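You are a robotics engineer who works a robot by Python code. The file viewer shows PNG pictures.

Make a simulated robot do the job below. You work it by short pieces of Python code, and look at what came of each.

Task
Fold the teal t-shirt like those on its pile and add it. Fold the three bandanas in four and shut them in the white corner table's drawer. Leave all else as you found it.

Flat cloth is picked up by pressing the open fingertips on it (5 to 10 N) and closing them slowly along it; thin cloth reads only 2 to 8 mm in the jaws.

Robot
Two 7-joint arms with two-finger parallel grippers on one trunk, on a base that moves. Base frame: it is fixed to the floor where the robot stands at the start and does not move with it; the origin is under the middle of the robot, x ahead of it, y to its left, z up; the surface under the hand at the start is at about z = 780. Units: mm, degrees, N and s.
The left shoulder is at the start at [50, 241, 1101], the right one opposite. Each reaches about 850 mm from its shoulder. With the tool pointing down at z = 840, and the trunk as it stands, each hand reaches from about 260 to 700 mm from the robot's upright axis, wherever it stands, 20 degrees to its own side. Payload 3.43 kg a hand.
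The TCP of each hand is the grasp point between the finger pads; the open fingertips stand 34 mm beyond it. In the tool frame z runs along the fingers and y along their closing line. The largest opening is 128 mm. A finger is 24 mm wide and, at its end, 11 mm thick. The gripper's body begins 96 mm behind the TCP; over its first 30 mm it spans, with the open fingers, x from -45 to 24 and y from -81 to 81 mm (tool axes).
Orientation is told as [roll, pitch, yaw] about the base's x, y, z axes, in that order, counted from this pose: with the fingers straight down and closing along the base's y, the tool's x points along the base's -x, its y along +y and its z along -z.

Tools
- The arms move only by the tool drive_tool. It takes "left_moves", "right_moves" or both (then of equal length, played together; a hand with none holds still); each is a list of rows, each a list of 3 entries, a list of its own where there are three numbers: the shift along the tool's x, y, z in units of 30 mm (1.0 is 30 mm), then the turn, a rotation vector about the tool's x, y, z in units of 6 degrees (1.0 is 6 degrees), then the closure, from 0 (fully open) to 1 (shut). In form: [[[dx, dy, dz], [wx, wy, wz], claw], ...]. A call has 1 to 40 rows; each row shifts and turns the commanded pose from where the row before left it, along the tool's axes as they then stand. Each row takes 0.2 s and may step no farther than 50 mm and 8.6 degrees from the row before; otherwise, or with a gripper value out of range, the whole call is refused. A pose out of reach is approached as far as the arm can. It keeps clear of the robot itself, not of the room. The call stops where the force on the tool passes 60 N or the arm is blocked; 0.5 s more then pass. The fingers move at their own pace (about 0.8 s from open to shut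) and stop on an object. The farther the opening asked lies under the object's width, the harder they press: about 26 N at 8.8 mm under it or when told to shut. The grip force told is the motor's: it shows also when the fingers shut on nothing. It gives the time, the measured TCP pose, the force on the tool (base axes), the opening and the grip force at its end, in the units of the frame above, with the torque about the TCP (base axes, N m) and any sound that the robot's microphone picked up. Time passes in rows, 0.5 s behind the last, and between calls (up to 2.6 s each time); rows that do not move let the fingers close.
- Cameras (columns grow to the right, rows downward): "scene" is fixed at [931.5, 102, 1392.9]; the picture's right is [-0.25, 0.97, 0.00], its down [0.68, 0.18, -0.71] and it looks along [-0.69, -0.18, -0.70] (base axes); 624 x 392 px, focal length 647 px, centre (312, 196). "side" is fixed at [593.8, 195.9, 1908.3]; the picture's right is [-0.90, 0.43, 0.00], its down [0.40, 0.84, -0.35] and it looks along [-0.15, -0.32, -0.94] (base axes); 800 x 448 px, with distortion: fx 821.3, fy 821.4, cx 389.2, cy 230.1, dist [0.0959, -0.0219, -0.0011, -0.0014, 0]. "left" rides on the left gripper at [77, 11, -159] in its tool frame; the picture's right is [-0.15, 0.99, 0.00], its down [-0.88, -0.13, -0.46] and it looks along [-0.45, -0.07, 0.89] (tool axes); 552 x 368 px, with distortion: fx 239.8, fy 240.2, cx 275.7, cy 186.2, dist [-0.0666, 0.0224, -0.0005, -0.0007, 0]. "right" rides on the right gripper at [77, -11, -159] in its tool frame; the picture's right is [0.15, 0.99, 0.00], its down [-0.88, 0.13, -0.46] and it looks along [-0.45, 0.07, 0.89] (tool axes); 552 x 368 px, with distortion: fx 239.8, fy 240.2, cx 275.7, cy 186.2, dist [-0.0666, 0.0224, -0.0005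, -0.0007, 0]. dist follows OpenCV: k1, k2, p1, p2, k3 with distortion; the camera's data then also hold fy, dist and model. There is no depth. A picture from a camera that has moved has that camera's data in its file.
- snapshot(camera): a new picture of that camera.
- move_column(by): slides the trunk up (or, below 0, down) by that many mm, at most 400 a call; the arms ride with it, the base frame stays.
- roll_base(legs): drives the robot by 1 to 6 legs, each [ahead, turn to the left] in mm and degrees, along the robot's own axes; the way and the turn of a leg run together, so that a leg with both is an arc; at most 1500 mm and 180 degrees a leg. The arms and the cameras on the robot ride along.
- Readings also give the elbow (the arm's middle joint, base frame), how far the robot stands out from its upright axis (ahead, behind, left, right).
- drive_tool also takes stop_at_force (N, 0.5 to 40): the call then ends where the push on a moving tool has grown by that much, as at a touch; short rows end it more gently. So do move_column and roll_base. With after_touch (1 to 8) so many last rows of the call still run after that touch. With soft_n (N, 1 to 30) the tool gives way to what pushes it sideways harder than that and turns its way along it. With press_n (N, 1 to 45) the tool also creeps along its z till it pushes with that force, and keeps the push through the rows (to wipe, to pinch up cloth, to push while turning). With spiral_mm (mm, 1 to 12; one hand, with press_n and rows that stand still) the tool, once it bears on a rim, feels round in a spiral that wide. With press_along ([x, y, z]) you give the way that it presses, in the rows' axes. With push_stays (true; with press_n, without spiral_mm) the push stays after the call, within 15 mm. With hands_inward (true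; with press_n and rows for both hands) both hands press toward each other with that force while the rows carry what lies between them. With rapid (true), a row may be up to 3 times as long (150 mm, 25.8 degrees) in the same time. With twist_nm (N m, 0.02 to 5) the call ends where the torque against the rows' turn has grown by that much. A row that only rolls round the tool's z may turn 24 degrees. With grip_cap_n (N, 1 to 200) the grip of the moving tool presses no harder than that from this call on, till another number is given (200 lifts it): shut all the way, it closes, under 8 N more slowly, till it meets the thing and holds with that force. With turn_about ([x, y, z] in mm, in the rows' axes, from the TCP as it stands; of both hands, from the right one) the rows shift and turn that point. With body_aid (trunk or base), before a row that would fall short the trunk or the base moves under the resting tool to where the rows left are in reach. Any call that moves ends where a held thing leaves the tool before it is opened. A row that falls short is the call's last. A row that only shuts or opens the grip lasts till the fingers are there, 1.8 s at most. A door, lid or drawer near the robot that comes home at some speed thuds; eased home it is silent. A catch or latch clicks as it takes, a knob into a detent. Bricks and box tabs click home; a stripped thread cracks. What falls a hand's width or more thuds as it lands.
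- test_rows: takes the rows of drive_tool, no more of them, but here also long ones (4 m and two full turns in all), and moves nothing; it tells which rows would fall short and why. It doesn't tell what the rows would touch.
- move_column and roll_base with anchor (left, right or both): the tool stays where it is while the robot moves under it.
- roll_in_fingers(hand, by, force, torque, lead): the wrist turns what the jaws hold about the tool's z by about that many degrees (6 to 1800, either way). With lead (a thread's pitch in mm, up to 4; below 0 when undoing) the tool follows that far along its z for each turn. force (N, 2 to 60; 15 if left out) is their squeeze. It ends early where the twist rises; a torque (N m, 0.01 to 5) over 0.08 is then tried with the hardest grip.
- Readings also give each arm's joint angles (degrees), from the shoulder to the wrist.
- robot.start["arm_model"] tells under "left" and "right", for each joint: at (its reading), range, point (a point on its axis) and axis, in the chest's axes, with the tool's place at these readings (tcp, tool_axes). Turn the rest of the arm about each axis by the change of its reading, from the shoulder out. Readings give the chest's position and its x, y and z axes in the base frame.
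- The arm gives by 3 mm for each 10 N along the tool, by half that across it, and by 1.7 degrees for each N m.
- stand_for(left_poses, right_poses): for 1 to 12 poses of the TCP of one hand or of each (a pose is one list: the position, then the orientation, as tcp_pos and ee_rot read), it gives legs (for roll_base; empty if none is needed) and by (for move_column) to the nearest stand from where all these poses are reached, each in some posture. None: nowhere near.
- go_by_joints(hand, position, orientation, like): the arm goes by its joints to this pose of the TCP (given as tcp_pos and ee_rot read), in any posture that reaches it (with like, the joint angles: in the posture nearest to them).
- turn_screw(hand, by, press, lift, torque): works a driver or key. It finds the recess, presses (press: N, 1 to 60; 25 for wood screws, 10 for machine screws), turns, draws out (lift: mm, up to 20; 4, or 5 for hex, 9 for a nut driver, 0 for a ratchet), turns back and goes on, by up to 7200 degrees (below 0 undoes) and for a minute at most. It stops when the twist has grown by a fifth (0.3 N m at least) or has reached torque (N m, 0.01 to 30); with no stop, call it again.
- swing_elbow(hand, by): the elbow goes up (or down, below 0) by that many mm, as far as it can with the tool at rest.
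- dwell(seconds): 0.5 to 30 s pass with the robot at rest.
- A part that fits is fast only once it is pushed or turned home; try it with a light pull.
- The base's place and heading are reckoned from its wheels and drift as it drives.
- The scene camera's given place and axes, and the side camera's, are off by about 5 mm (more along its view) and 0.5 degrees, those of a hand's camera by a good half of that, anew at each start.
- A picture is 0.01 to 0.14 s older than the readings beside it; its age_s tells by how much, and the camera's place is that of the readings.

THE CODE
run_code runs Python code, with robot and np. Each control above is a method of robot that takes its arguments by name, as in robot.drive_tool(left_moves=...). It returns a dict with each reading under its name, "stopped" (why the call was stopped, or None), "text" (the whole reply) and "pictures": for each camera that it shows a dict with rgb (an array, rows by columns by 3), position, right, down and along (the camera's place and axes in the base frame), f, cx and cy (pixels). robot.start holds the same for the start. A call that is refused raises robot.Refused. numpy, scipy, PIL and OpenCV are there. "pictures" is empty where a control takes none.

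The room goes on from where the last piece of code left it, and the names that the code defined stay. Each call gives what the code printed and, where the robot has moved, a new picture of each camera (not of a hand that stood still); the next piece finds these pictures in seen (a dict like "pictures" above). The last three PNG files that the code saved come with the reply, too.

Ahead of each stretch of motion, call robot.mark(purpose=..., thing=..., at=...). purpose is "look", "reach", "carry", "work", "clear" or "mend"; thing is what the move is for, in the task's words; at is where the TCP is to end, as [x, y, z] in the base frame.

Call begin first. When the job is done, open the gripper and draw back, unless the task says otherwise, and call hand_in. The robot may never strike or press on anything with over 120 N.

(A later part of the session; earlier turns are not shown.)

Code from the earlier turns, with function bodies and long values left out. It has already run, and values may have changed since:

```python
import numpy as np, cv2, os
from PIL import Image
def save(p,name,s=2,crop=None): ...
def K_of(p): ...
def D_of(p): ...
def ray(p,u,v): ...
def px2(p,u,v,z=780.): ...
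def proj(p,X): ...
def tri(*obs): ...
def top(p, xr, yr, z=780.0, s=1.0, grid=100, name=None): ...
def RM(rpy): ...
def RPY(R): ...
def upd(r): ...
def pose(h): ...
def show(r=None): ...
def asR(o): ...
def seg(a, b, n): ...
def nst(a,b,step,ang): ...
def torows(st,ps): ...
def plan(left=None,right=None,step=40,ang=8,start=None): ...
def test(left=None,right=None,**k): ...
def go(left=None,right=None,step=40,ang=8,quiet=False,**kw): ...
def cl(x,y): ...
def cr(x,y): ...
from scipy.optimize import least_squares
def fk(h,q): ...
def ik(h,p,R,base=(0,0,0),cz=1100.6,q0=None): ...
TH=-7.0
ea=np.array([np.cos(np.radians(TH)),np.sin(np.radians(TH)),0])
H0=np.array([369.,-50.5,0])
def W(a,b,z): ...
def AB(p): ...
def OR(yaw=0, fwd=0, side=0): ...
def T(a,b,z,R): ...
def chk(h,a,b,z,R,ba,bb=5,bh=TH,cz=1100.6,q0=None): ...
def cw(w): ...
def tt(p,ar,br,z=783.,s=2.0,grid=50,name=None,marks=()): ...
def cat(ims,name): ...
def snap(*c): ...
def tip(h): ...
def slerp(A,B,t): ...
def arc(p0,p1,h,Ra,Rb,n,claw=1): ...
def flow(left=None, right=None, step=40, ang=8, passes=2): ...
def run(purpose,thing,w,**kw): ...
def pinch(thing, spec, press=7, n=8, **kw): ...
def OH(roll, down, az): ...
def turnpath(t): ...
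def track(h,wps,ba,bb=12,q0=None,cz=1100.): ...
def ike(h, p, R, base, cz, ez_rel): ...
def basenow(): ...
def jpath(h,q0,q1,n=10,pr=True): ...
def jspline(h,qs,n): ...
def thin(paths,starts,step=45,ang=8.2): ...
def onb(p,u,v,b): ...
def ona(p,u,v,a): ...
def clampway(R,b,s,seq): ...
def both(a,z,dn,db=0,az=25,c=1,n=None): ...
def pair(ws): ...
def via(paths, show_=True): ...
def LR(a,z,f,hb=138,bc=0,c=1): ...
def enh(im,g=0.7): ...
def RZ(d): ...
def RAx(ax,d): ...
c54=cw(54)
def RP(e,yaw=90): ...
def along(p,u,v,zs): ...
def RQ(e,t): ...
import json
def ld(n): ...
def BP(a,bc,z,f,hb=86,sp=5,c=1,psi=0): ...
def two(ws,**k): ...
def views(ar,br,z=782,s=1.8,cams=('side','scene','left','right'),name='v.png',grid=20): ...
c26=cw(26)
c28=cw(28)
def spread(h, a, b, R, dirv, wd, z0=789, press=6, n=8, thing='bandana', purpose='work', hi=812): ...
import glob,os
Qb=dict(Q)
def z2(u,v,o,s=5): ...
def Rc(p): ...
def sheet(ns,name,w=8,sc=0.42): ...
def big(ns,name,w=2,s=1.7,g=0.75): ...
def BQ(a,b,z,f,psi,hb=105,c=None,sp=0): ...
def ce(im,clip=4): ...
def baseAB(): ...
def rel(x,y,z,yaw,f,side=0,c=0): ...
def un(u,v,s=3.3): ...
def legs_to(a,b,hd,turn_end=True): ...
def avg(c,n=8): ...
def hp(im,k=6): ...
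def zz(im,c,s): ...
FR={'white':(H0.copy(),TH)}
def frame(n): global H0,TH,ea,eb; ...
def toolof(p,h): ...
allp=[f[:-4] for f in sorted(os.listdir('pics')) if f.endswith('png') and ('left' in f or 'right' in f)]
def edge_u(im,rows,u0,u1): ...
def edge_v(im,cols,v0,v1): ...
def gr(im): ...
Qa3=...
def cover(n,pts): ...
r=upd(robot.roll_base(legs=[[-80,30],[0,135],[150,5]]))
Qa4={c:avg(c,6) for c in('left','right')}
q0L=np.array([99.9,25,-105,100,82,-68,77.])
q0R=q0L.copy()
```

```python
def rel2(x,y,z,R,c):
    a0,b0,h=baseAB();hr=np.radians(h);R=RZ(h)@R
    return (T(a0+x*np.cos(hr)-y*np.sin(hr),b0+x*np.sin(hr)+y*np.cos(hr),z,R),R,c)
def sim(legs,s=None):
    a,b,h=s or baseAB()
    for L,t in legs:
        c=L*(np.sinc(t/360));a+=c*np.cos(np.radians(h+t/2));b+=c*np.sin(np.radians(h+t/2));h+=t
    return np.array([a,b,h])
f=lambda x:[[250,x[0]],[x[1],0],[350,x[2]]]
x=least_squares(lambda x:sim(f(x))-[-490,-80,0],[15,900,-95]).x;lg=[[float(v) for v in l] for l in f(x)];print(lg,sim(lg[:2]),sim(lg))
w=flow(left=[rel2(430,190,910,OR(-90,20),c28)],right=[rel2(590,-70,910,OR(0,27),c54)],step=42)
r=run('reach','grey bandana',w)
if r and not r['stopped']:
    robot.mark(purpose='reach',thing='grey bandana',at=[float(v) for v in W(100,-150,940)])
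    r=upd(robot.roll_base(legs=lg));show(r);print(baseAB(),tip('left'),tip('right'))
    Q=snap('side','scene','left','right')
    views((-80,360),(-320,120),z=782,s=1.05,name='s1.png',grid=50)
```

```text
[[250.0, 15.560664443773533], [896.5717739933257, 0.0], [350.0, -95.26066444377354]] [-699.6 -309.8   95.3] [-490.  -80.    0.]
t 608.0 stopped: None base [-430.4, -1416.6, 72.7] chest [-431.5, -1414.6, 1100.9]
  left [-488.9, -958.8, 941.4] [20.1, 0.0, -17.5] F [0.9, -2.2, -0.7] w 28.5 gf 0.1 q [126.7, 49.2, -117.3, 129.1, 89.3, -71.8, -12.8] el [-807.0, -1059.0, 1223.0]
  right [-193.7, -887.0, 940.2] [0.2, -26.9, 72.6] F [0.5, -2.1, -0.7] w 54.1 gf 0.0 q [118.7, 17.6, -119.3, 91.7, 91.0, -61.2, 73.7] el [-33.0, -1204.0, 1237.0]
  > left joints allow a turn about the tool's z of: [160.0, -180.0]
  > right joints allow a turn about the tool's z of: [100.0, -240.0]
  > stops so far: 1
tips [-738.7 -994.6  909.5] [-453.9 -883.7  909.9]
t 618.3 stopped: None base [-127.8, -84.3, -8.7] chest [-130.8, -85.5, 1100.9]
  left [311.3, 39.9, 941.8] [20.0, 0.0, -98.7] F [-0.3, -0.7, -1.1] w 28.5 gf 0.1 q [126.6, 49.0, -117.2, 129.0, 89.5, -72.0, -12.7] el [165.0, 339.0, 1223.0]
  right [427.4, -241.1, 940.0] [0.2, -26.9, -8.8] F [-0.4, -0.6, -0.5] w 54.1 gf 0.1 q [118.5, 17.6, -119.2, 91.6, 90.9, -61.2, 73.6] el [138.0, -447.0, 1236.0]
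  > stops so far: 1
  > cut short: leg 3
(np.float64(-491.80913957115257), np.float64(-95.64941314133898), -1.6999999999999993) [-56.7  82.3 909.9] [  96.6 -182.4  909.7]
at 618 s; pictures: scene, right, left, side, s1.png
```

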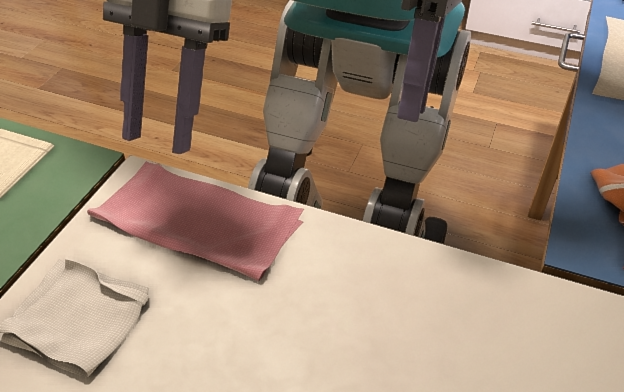

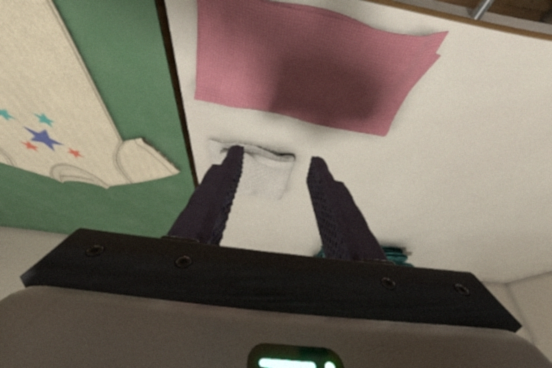

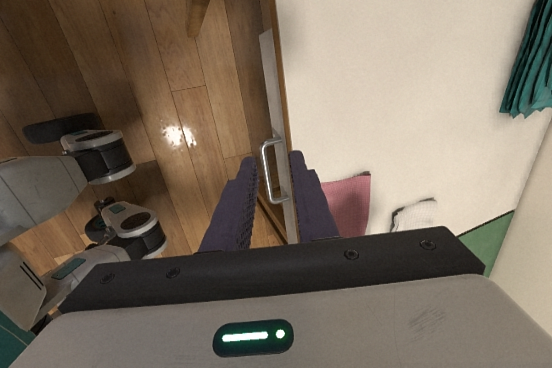

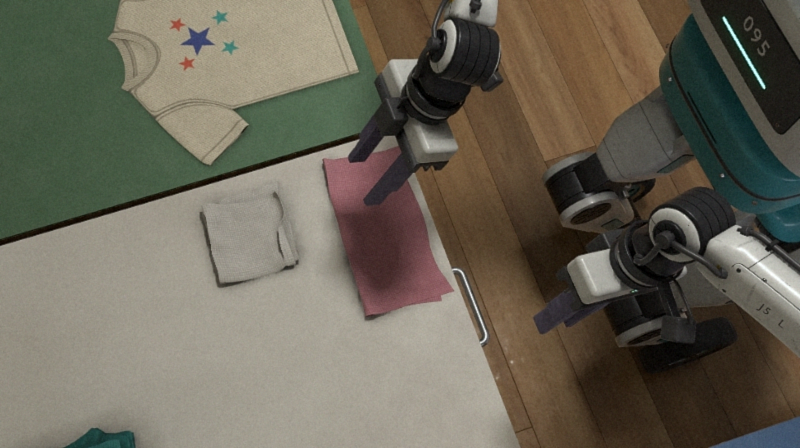

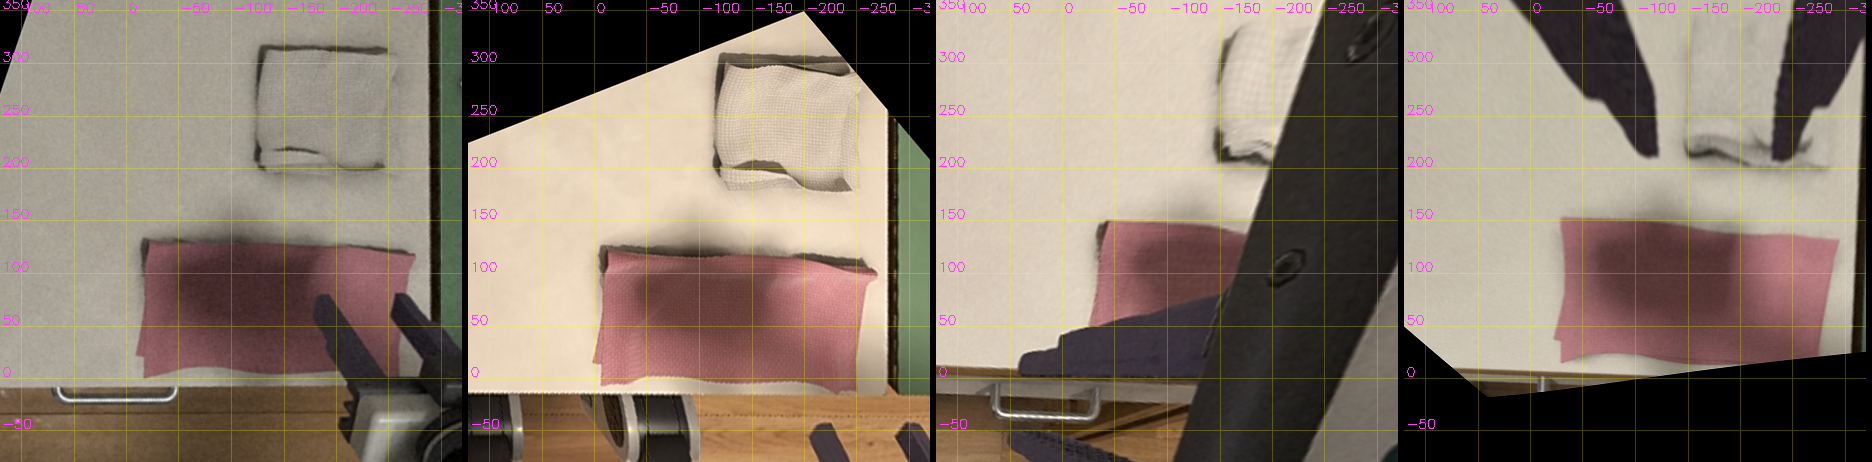

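```python
print([l for l in r['text'].split('\n') if 'cut' in l or 'leg' in l or 'sound' in l])
Lh,Rh=avg('left',4),avg('right',4)
cat([tt(Lh,(-70,170),(-200,320),780,1.9,grid=20),tt(Rh,(-70,170),(-330,120),780,1.9,grid=20)],'s2.png')
cat([tt(ld('796_left'),(-70,170),(-200,320),780,1.9,grid=20),tt(ld('797_right'),(-70,170),(-330,120),780,1.9,grid=20)],'s3.png')
```

```text
['cut short: leg 3']
left noise 5.594933827067545
right noise 5.688544079736482
at 618 s; pictures: s2.png, s3.png
```

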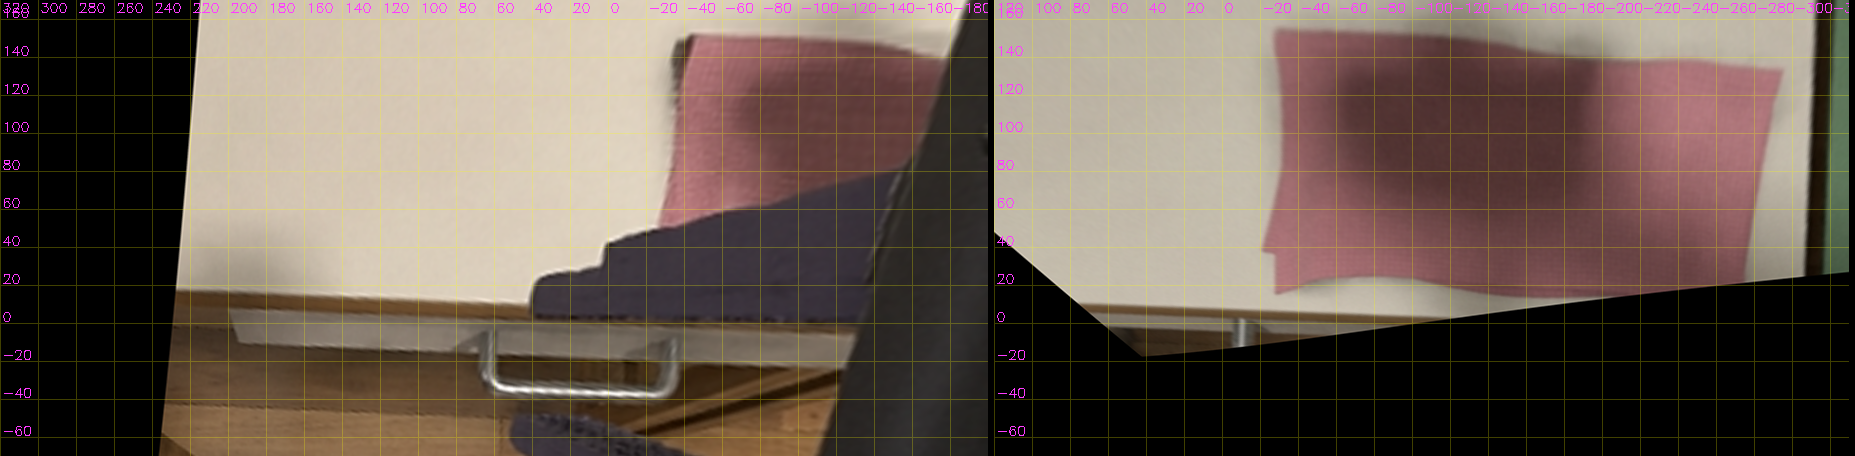

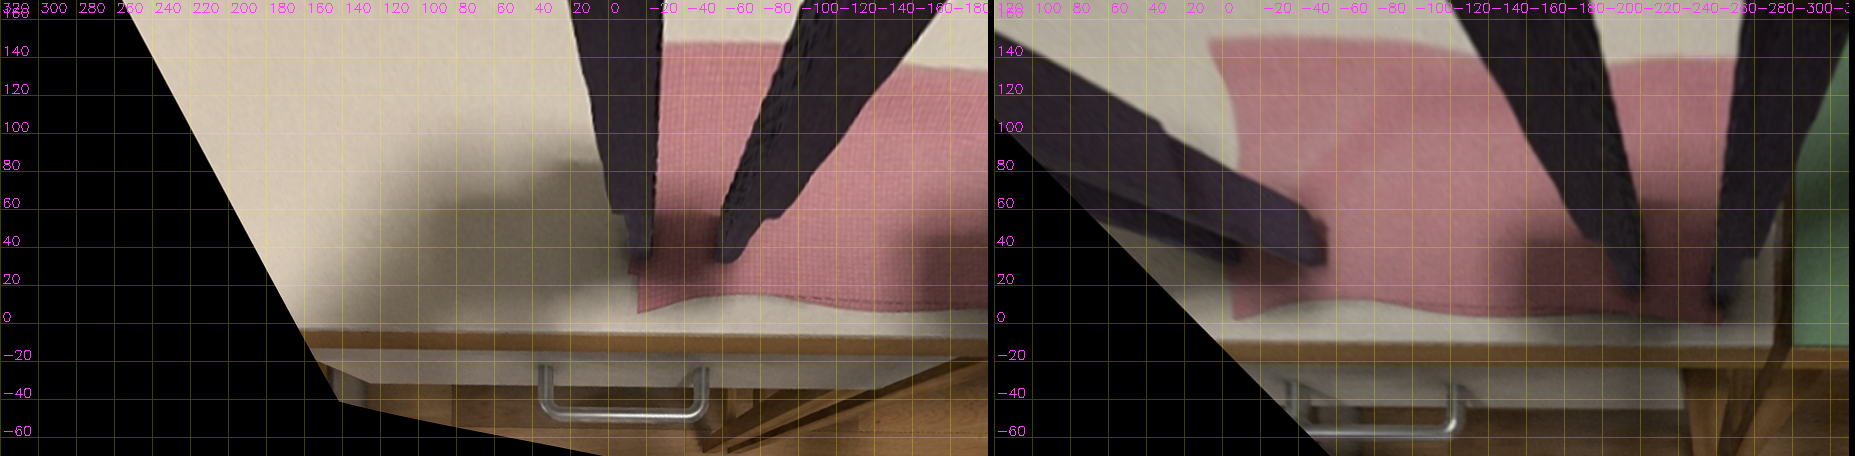

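```python
frame('white');Pc=W(37.5,-22,0);th2=-7-2.3;t=np.radians(th2)
FR['w2']=(Pc-23*np.array([np.cos(t),np.sin(t),0])+12*np.array([-np.sin(t),np.cos(t),0]),th2);frame('w2');print(baseAB(),tip('left'),tip('right'))
def fix(p):
    Rz=RZ(TH-FR['white'][1]);q=dict(p);q['position']=H0+Rz@(np.array(p['position'])-FR['white'][0])
    for k in('right','down','along'): q[k]=Rz@np.array(p[k])
    return q
def look():
    global Q
    Q=snap('side','scene','left','right');Q['side']=fix(Q['side']);Q['scene']=fix(Q['scene']);return Q
look()
views((170,340),(-290,-90),z=786,s=2.3,name='s1.png',grid=20)
cat([zz(Q['side']['rgb'],(180,165,320,305),5),zz(Q['scene']['rgb'],(0,245,165,392),5)],'s4.png')
cat([tt(Q[c],(-80,30),(-100,100),705,3.0,grid=20) for c in('side','left')]+[tt(fix(ld('796_left')),(-80,30),(-100,100),705,3.0,grid=20)],'s2.png')
```

```text
(np.float64(-502.92704257401266), np.float64(-106.83220538915134), 0.6000000000000014) [-75.3  88.5 909.9] [  88.5 -169.9  909.7]
at 618 s; pictures: s1.png, s4.png, s2.png
```

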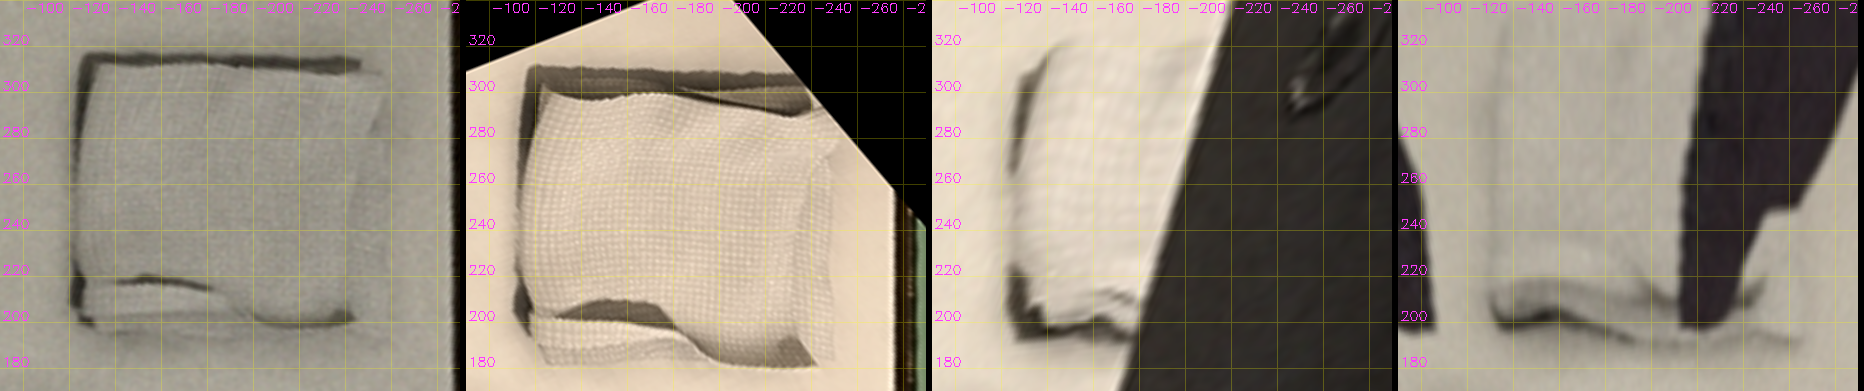

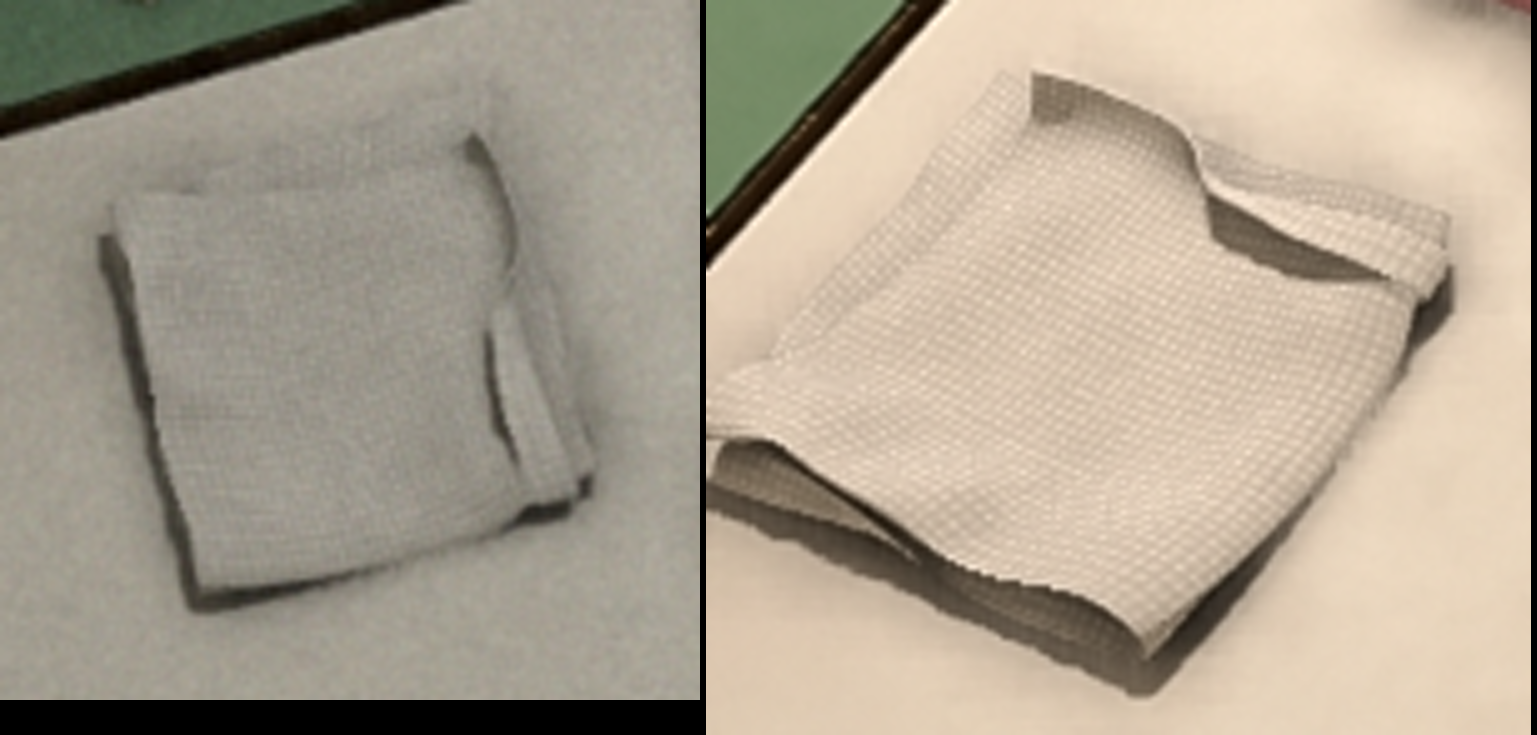

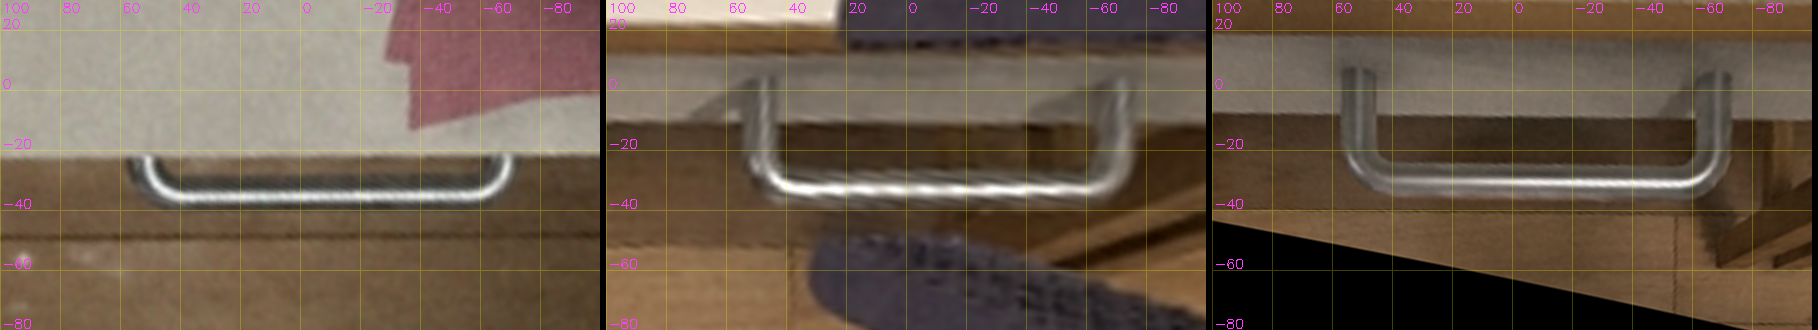

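```python
Rh_=OR(-90,20);ax=np.array([np.sin(np.radians(20)),0,-np.cos(np.radians(20))]);g=np.array([-33,-9,705.])+18*ax
w=flow(left=[(T(*(g-130*ax),Rh_),Rh_,c26),(T(*(g-45*ax),Rh_),Rh_,c26)],step=30)
r=run('reach','drawer',w)
look()
Lh2=Q['left']
Image.fromarray(zz(Lh2['rgb'],(170,60,400,260),5)).save('s3.png')
for z_ in (700,705,710): print(z_,proj(Lh2,[W(-33,-9,z_),W(-33,40,z_),W(-33,-58,z_),W(3,50,z_),W(3,-68,z_)]).round(1).tolist())
```

```text
t 620.5 stopped: None base [-127.7, -84.3, -8.7] chest [-130.7, -85.6, 1100.1]
  left [327.9, -61.6, 762.0] [19.9, 0.1, -99.4] F [0.8, 0.4, -1.3] w 25.6 gf 0.0 q [100.3, 22.9, -124.3, 112.7, 64.1, -59.7, 8.8] el [256.0, 207.0, 1141.0]
  right [427.6, -241.5, 940.1] [0.2, -26.9, -8.8] F [-0.6, -1.3, -0.2] w 54.1 gf 0.0 q [118.6, 17.6, -119.1, 91.6, 91.0, -61.3, 73.5] el [138.0, -448.0, 1236.0]
  > left joints allow a turn about the tool's z of: [190.0, -240.0]
  > stops so far: 1
tips [-42.5  -9.1 730. ] [  88.7 -170.3  909.8]
700 [[274.2, 152.7], [266.0, 101.6], [281.0, 195.5], [300.8, 83.2], [311.4, 194.0]]
705 [[275.9, 154.0], [267.7, 102.1], [282.7, 197.5], [303.1, 83.3], [313.5, 195.8]]
710 [[277.6, 155.4], [269.5, 102.5], [284.4, 199.5], [305.6, 83.4], [315.7, 197.7]]
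at 620 s; pictures: scene, left, side, s3.png
```

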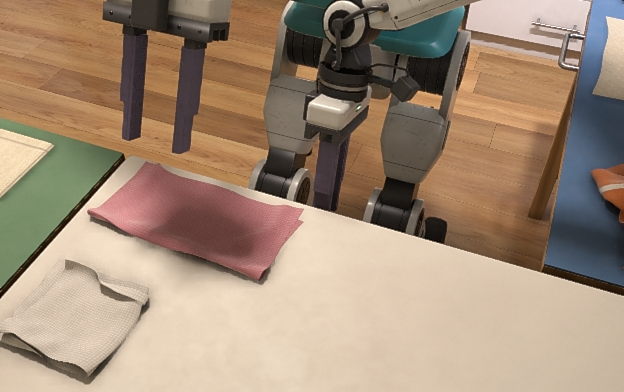

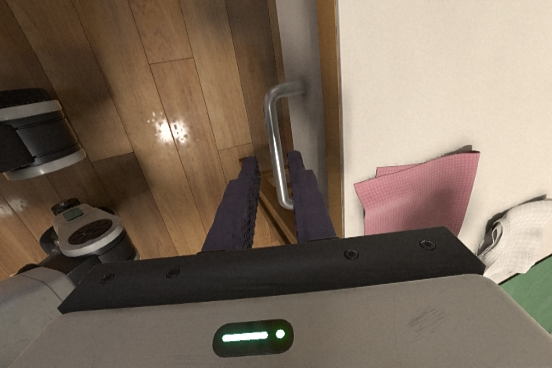

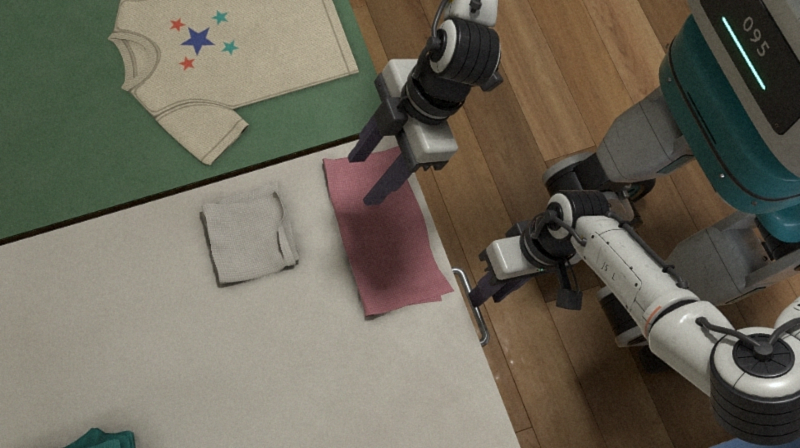

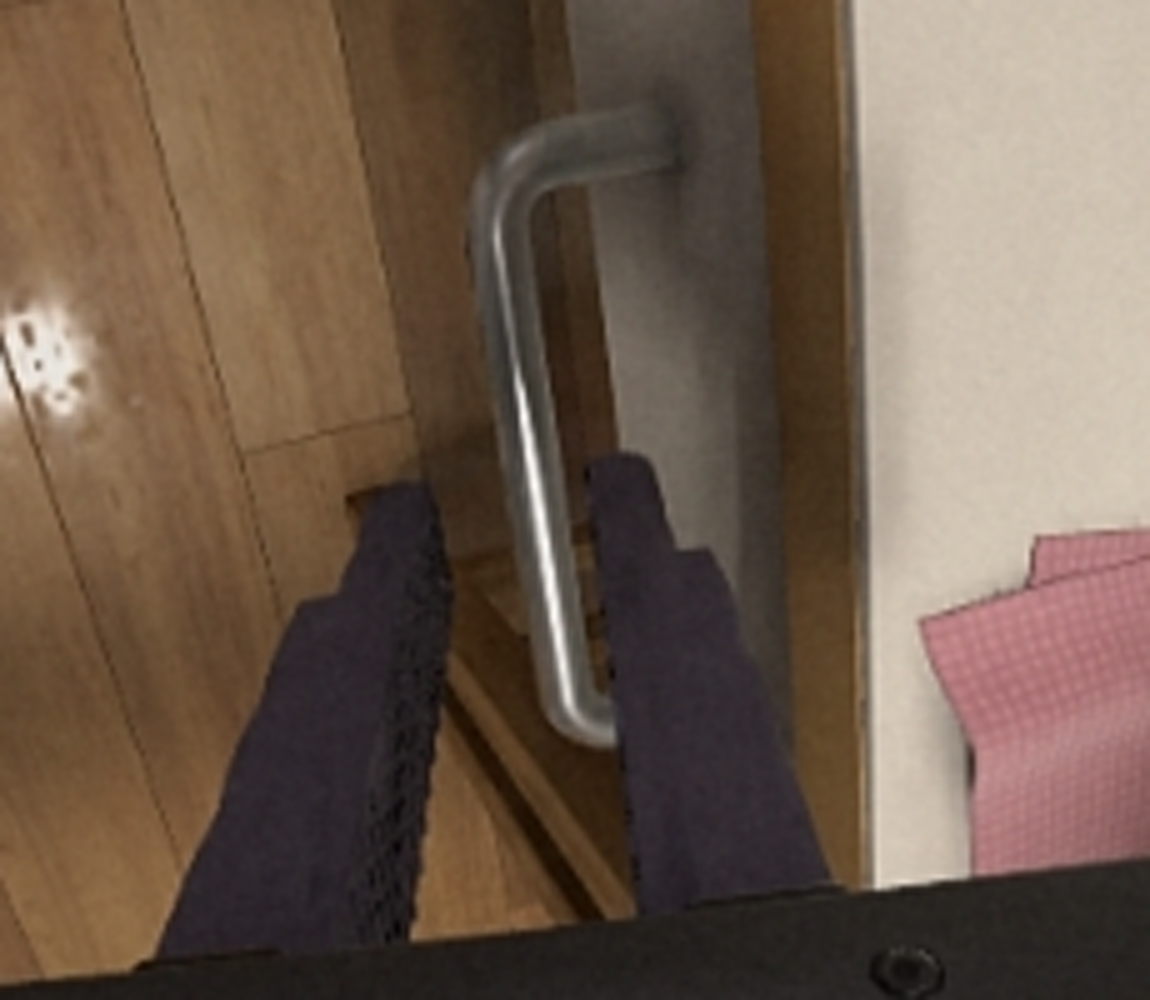

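```python
g=np.array([-33,-10,706.])+18*ax
r=run('reach','drawer',{'left':[(T(*g,Rh_),Rh_,c26,4)]},stop_at_force=10)
if r and not r['stopped']:
    r=run('reach','drawer',{'left':[(None,None,1,1)]})
    p0=pose('left')[0]
    def hp_(d,f):
        R=OR(-90,f);axf=np.array([np.sin(np.radians(f)),0,-np.cos(np.radians(f))]);return (T(*(np.array([-33-d,-10,706.])+18*axf),R),R,1)
    for ws in ([hp_(230,20)],[hp_(200,20)],[hp_(40,20),hp_(230,6)],[hp_(40,20),hp_(260,2)]):
        print(robot.test_rows(**plan(left=ws,step=15))['text'][:300])
```

```text
t 622.7 stopped: None base [-127.6, -84.3, -8.7] chest [-130.6, -85.6, 1101.1]
  left [343.6, -65.2, 721.7] [19.9, 0.1, -99.4] F [0.5, -0.6, -0.8] w 25.6 gf 0.0 q [95.2, 20.4, -126.6, 105.8, 60.7, -55.9, 8.3] el [261.0, 194.0, 1116.0]
  right [427.7, -241.4, 940.0] [0.2, -26.9, -8.8] F [-0.6, -1.1, -0.1] w 54.1 gf 0.1 q [118.5, 17.6, -119.2, 91.6, 90.9, -61.2, 73.6] el [138.0, -447.0, 1236.0]
  > left joints allow a turn about the tool's z of: [190.0, -240.0]
  > stops so far: 1
tips [-26.5 -10.1 689.7] [  88.8 -170.2  909.7]
t 623.5 stopped: None base [-127.6, -84.3, -8.7] chest [-130.5, -85.7, 1101.1]
  left [345.1, -65.4, 722.1] [20.4, -0.1, -98.9] F [1.8, -0.3, 1.5] w 11.8 gf 26.2 q [95.1, 20.5, -126.5, 105.9, 60.0, -56.0, 9.2] el [261.0, 194.0, 1115.0]
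  right [427.7, -241.6, 940.0] [0.2, -26.9, -8.8] F [-0.8, -1.4, -0.2] w 54.1 gf 0.1 q [118.5, 17.6, -119.2, 91.6, 90.9, -61.2, 73.6] el [138.0, -448.0, 1236.0]
  > left joints allow a turn about the tool's z of: [190.0, -240.0]
  > stops so far: 1
tips [-24.7 -10.1 690.2] [  88.8 -170.4  909.7]
left hand would fall short: row 16 (row 16: the arm would meet the robot's body; short by 14.0 mm and 0.0 degrees; no clear posture reaches the last pose from here; it does with the base -100.0 mm ahead and 0.0 to the left; it does with the tool turned by [3.0, 15.0, 0.0] degrees about the base axes
every row is in reach
every row is in reach
every row is in reach
at 624 s; pictures: scene, left, side
```

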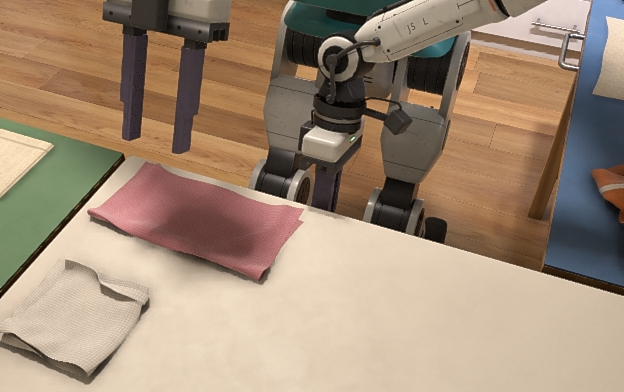

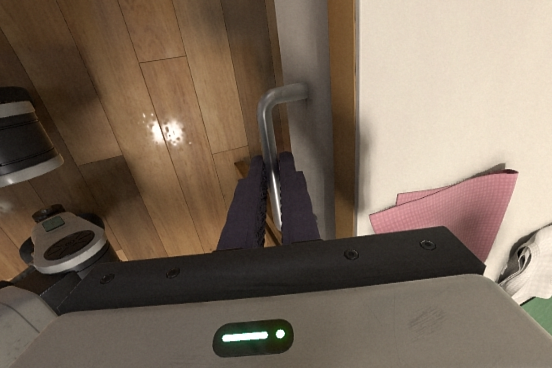

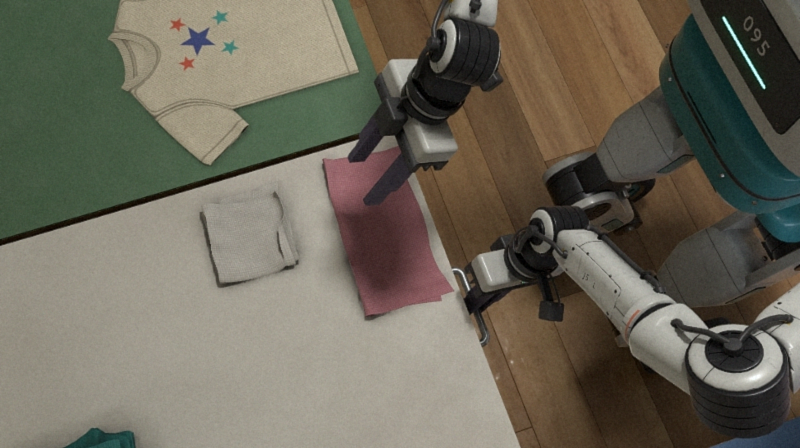

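```python
p0=pose('left')[0]
r=run('work','drawer',{'left':[(p0-200*ea,None,1)]},step=15,soft_n=8,stop_at_force=38)
look()
```

```text
t 632.0 stopped: None base [-127.6, -84.3, -8.7] chest [-129.9, -85.8, 1101.1]
  left [152.2, -34.0, 722.2] [21.4, -0.2, -98.7] F [10.4, -5.5, 0.5] w 11.8 gf 25.6 q [84.5, 17.1, -128.2, 138.1, 38.3, -83.2, 43.5] el [261.0, 177.0, 1060.0]
  right [428.2, -241.6, 939.5] [0.2, -26.9, -8.8] F [-0.6, -1.2, 0.0] w 54.1 gf 0.1 q [118.5, 17.6, -119.2, 91.6, 90.9, -61.2, 73.6] el [138.0, -447.0, 1236.0]
  > left joints allow a turn about the tool's z of: [200.0, -50.0]
  > stops so far: 1
tips [-219.6  -10.3  690.5] [  89.3 -170.3  909.2]
at 632 s; pictures: scene, left, side
```

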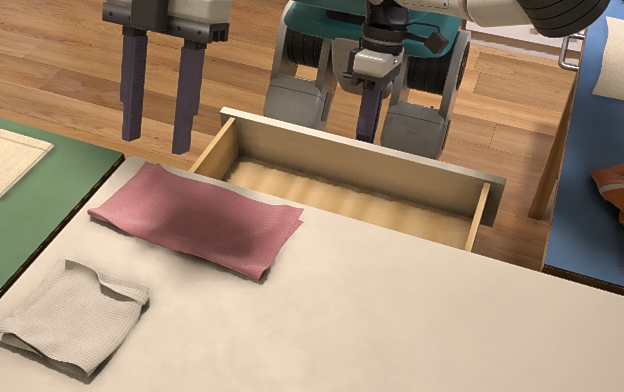

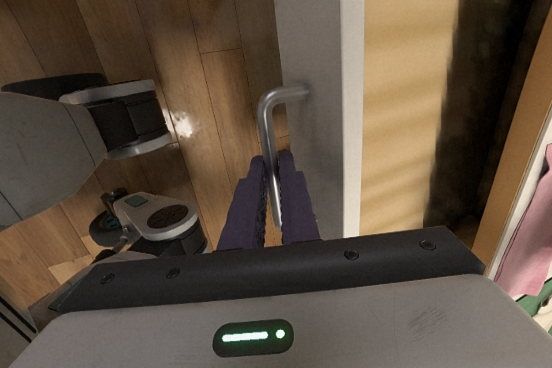

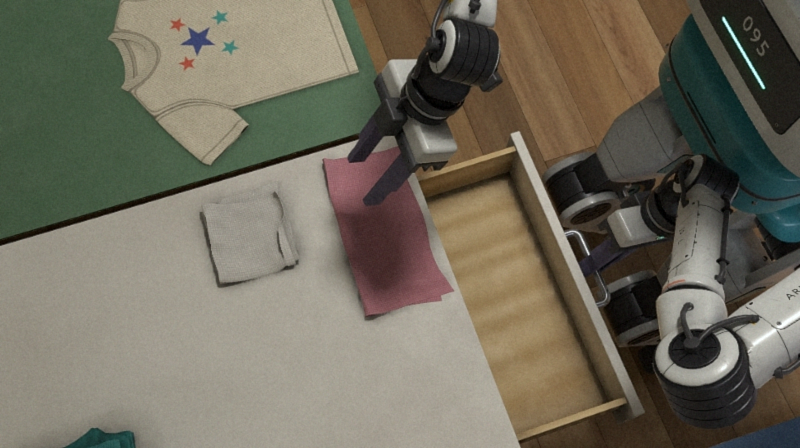

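```python
Ld=avg('left',12)
Image.fromarray(enh(zz(Ld['rgb'],(340,0,552,290),4),0.45)).save('s1.png')
sd=Q['side'];sc=Q['scene']
for nm,ps,pc in (('front top right',(512,133),(221,107)),('front top left',(640,404),(503,179)),('inner floor right',(510,176),(240,158)),('side top right',(515,148),(235,118)),('side top left',(623,400),(487,184))):
    X,e=tri((sd,*ps),(sc,*pc));print(nm,AB(X),np.round(e,1))
for v in (20,80,140,200): print(v,[(u,along(Ld,u,v,[672])) for u in(450,480,500,520)])
```

```text
left noise 4.880737917736786
front top right [-174.1 -221.5  773.5] [6.7 6.7]
front top left [-190.   218.7  756.9] [9.7 9.7]
inner floor right [-173.9 -194.7  674.1] [4.8 4.8]
side top right [-174.1 -200.4  758.4] [8.6 8.6]
side top left [-171.   202.9  756.4] [6. 6.]
20 [(450, [[0.0, 88.0, 672.0]]), (480, [[49.0, 85.0, 672.0]]), (500, [[84.0, 83.0, 672.0]]), (520, [[122.0, 80.0, 672.0]])]
80 [(450, [[16.0, 28.0, 672.0]]), (480, [[73.0, 20.0, 672.0]]), (500, [[116.0, 15.0, 672.0]]), (520, [[162.0, 9.0, 672.0]])]
140 [(450, [[36.0, -50.0, 672.0]]), (480, [[105.0, -65.0, 672.0]]), (500, [[157.0, -77.0, 672.0]]), (520, [[216.0, -90.0, 672.0]])]
200 [(450, [[65.0, -154.0, 672.0]]), (480, [[150.0, -183.0, 672.0]]), (500, [[218.0, -207.0, 672.0]]), (520, [[295.0, -233.0, 672.0]])]
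at 632 s; pictures: s1.png
```

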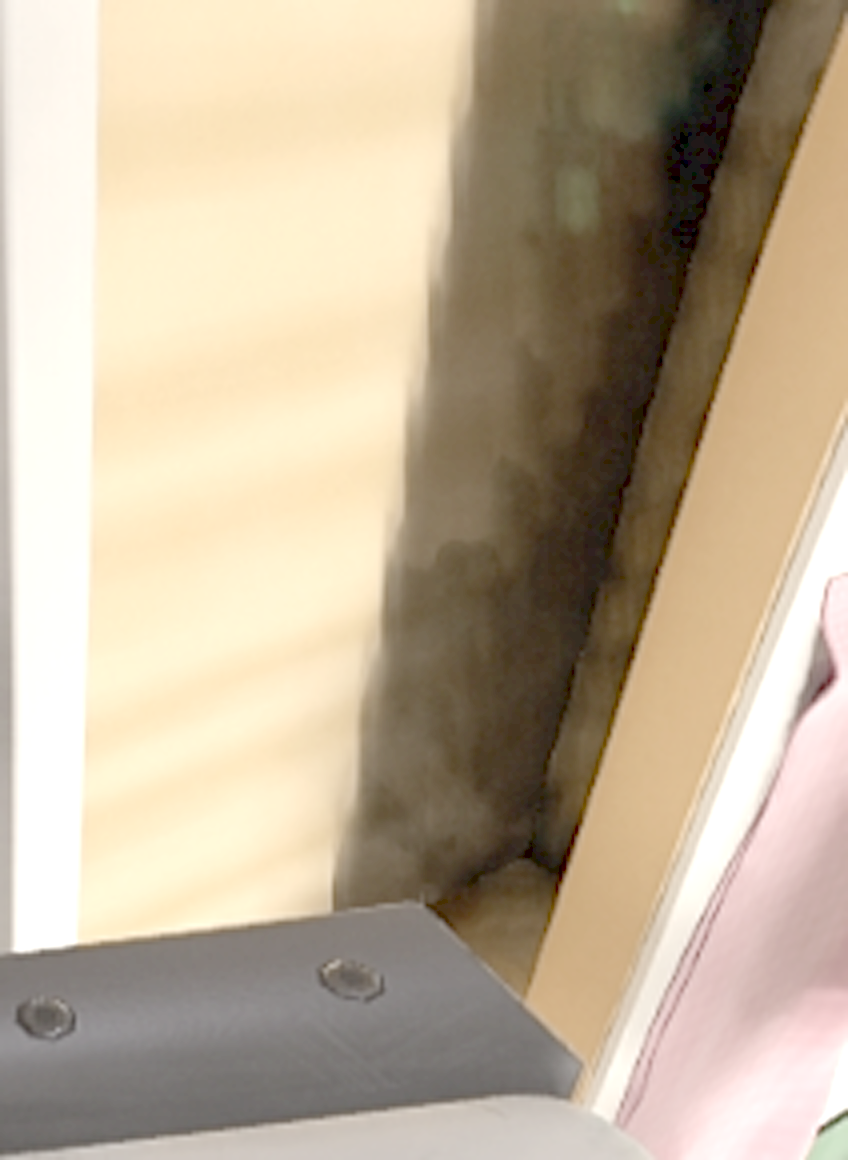

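```python
scs=[f[:-4] for f in sorted(os.listdir('pics')) if f.endswith('scene.png')]
def msk(im):
    x=im[150:240,575:624].astype(float);return np.clip(((x[...,0]-x[...,2])/(x.sum(-1)+1)+0.1)/0.3,0,1)
m0=msk(ld(scs[-1])['rgb']);o=[]
for n in scs[:8]+scs[8::14]:
    m=msk(ld(n)['rgb']);M=np.eye(2,3,dtype=np.float32)
    try: cc,_=cv2.findTransformECC(m0.astype(np.float32),m.astype(np.float32),M,cv2.MOTION_TRANSLATION);o.append((n[:3],round(float(cc),3),round(float(M[0,2]),2),round(float(M[1,2]),2)))
    except Exception: pass
print(o)
cat([zz(enh(ld('000_left')['rgb'],0.8),(400,0,552,260),4),zz(enh(Qb['right']['rgb'],0.8),(0,40,170,190),4),zz(enh(ld('005_left')['rgb'],0.8),(310,5,425,115),5)],'s2.png')
l8=ld('820_left') if os.path.exists('pics/820_left.png') else None
cands=[n for n in allp if 815<=int(n[:3])<=825];print(cands)
cat([zz(enh(ld([n for n in cands if 'left' in n][0])['rgb'],0.85),(110,30,430,190),4),zz(enh(Qa3['left']['rgb'],0.6),(150,50,330,140),4)],'s3.png')
```

```text
[('000', 0.916, 0.96, 0.26), ('001', 0.916, 0.94, 0.28), ('003', 0.916, 0.91, 0.29), ('007', 0.999, 0.03, -0.06), ('009', 0.999, 0.0, -0.04), ('012', 0.999, 0.02, 0.15), ('016', 0.999, -0.05, 0.12), ('019', 0.999, -0.02, 0.09), ('023', 0.999, -0.01, 0.11), ('070', 0.999, 0.03, 0.1), ('125', 0.998, 0.1, 0.21), ('185', 0.993, 0.78, -0.72), ('240', 0.996, -0.01, -0.03), ('286', 0.905, 0.24, 0.54), ('335', 0.997, 0.14, -0.13), ('543', 0.707, 2.24, 0.08), ('607', 0.994, 0.96, -0.2), ('659', 0.994, 0.99, -0.21), ('710', 0.994, 0.98, -0.2), ('772', 0.993, 0.35, 0.08), ('826', 0.998, 0.69, 0.0), ('951', 0.994, 1.12, -0.29)]
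['819_left', '820_right', '821_left', '821_right']
at 632 s; pictures: s2.png
```

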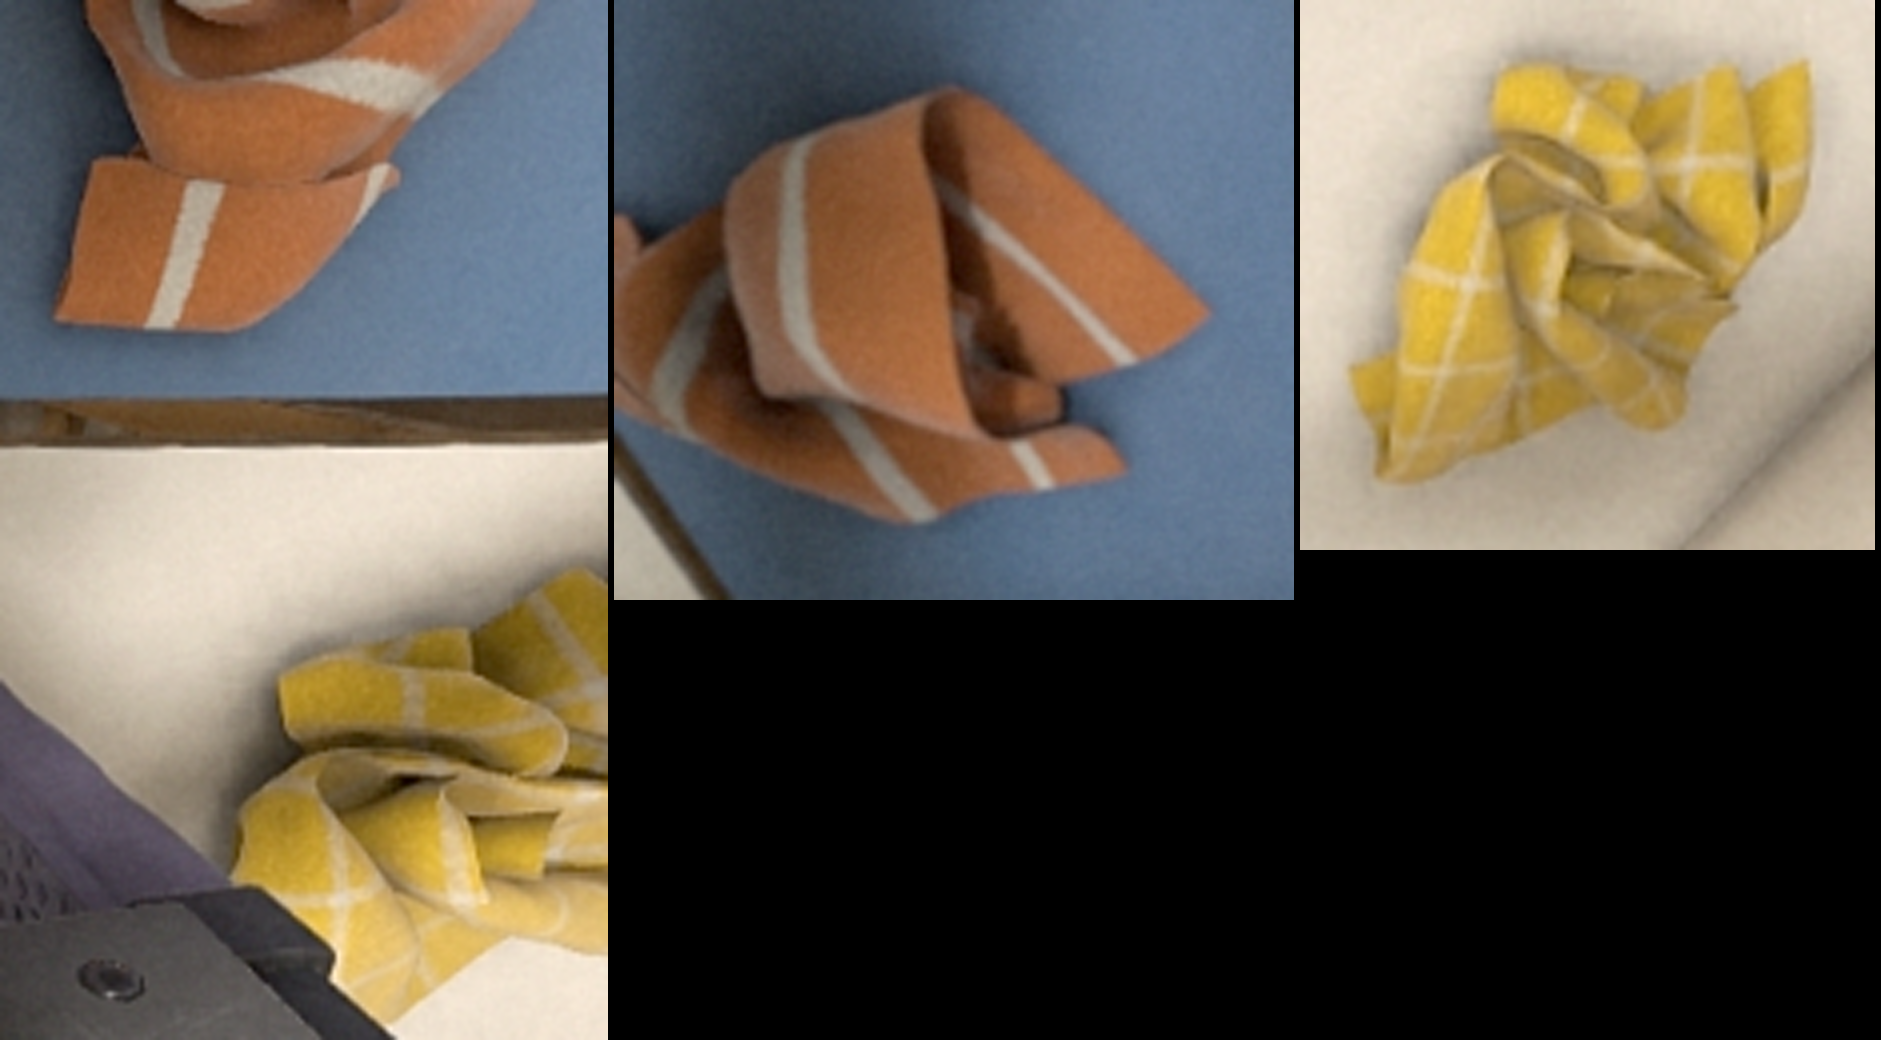

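```python
allp=[f[:-4] for f in sorted(os.listdir('pics')) if f.endswith('png') and ('left' in f or 'right' in f)]
big(['777_right','790_right','185_left','201_left'],'h4.png',g=0.5)
big(['154_right','132_left','804_left','812_left'],'h5.png',g=0.5)
```

```text
at 632 s; pictures: h4.png, h5.png
```

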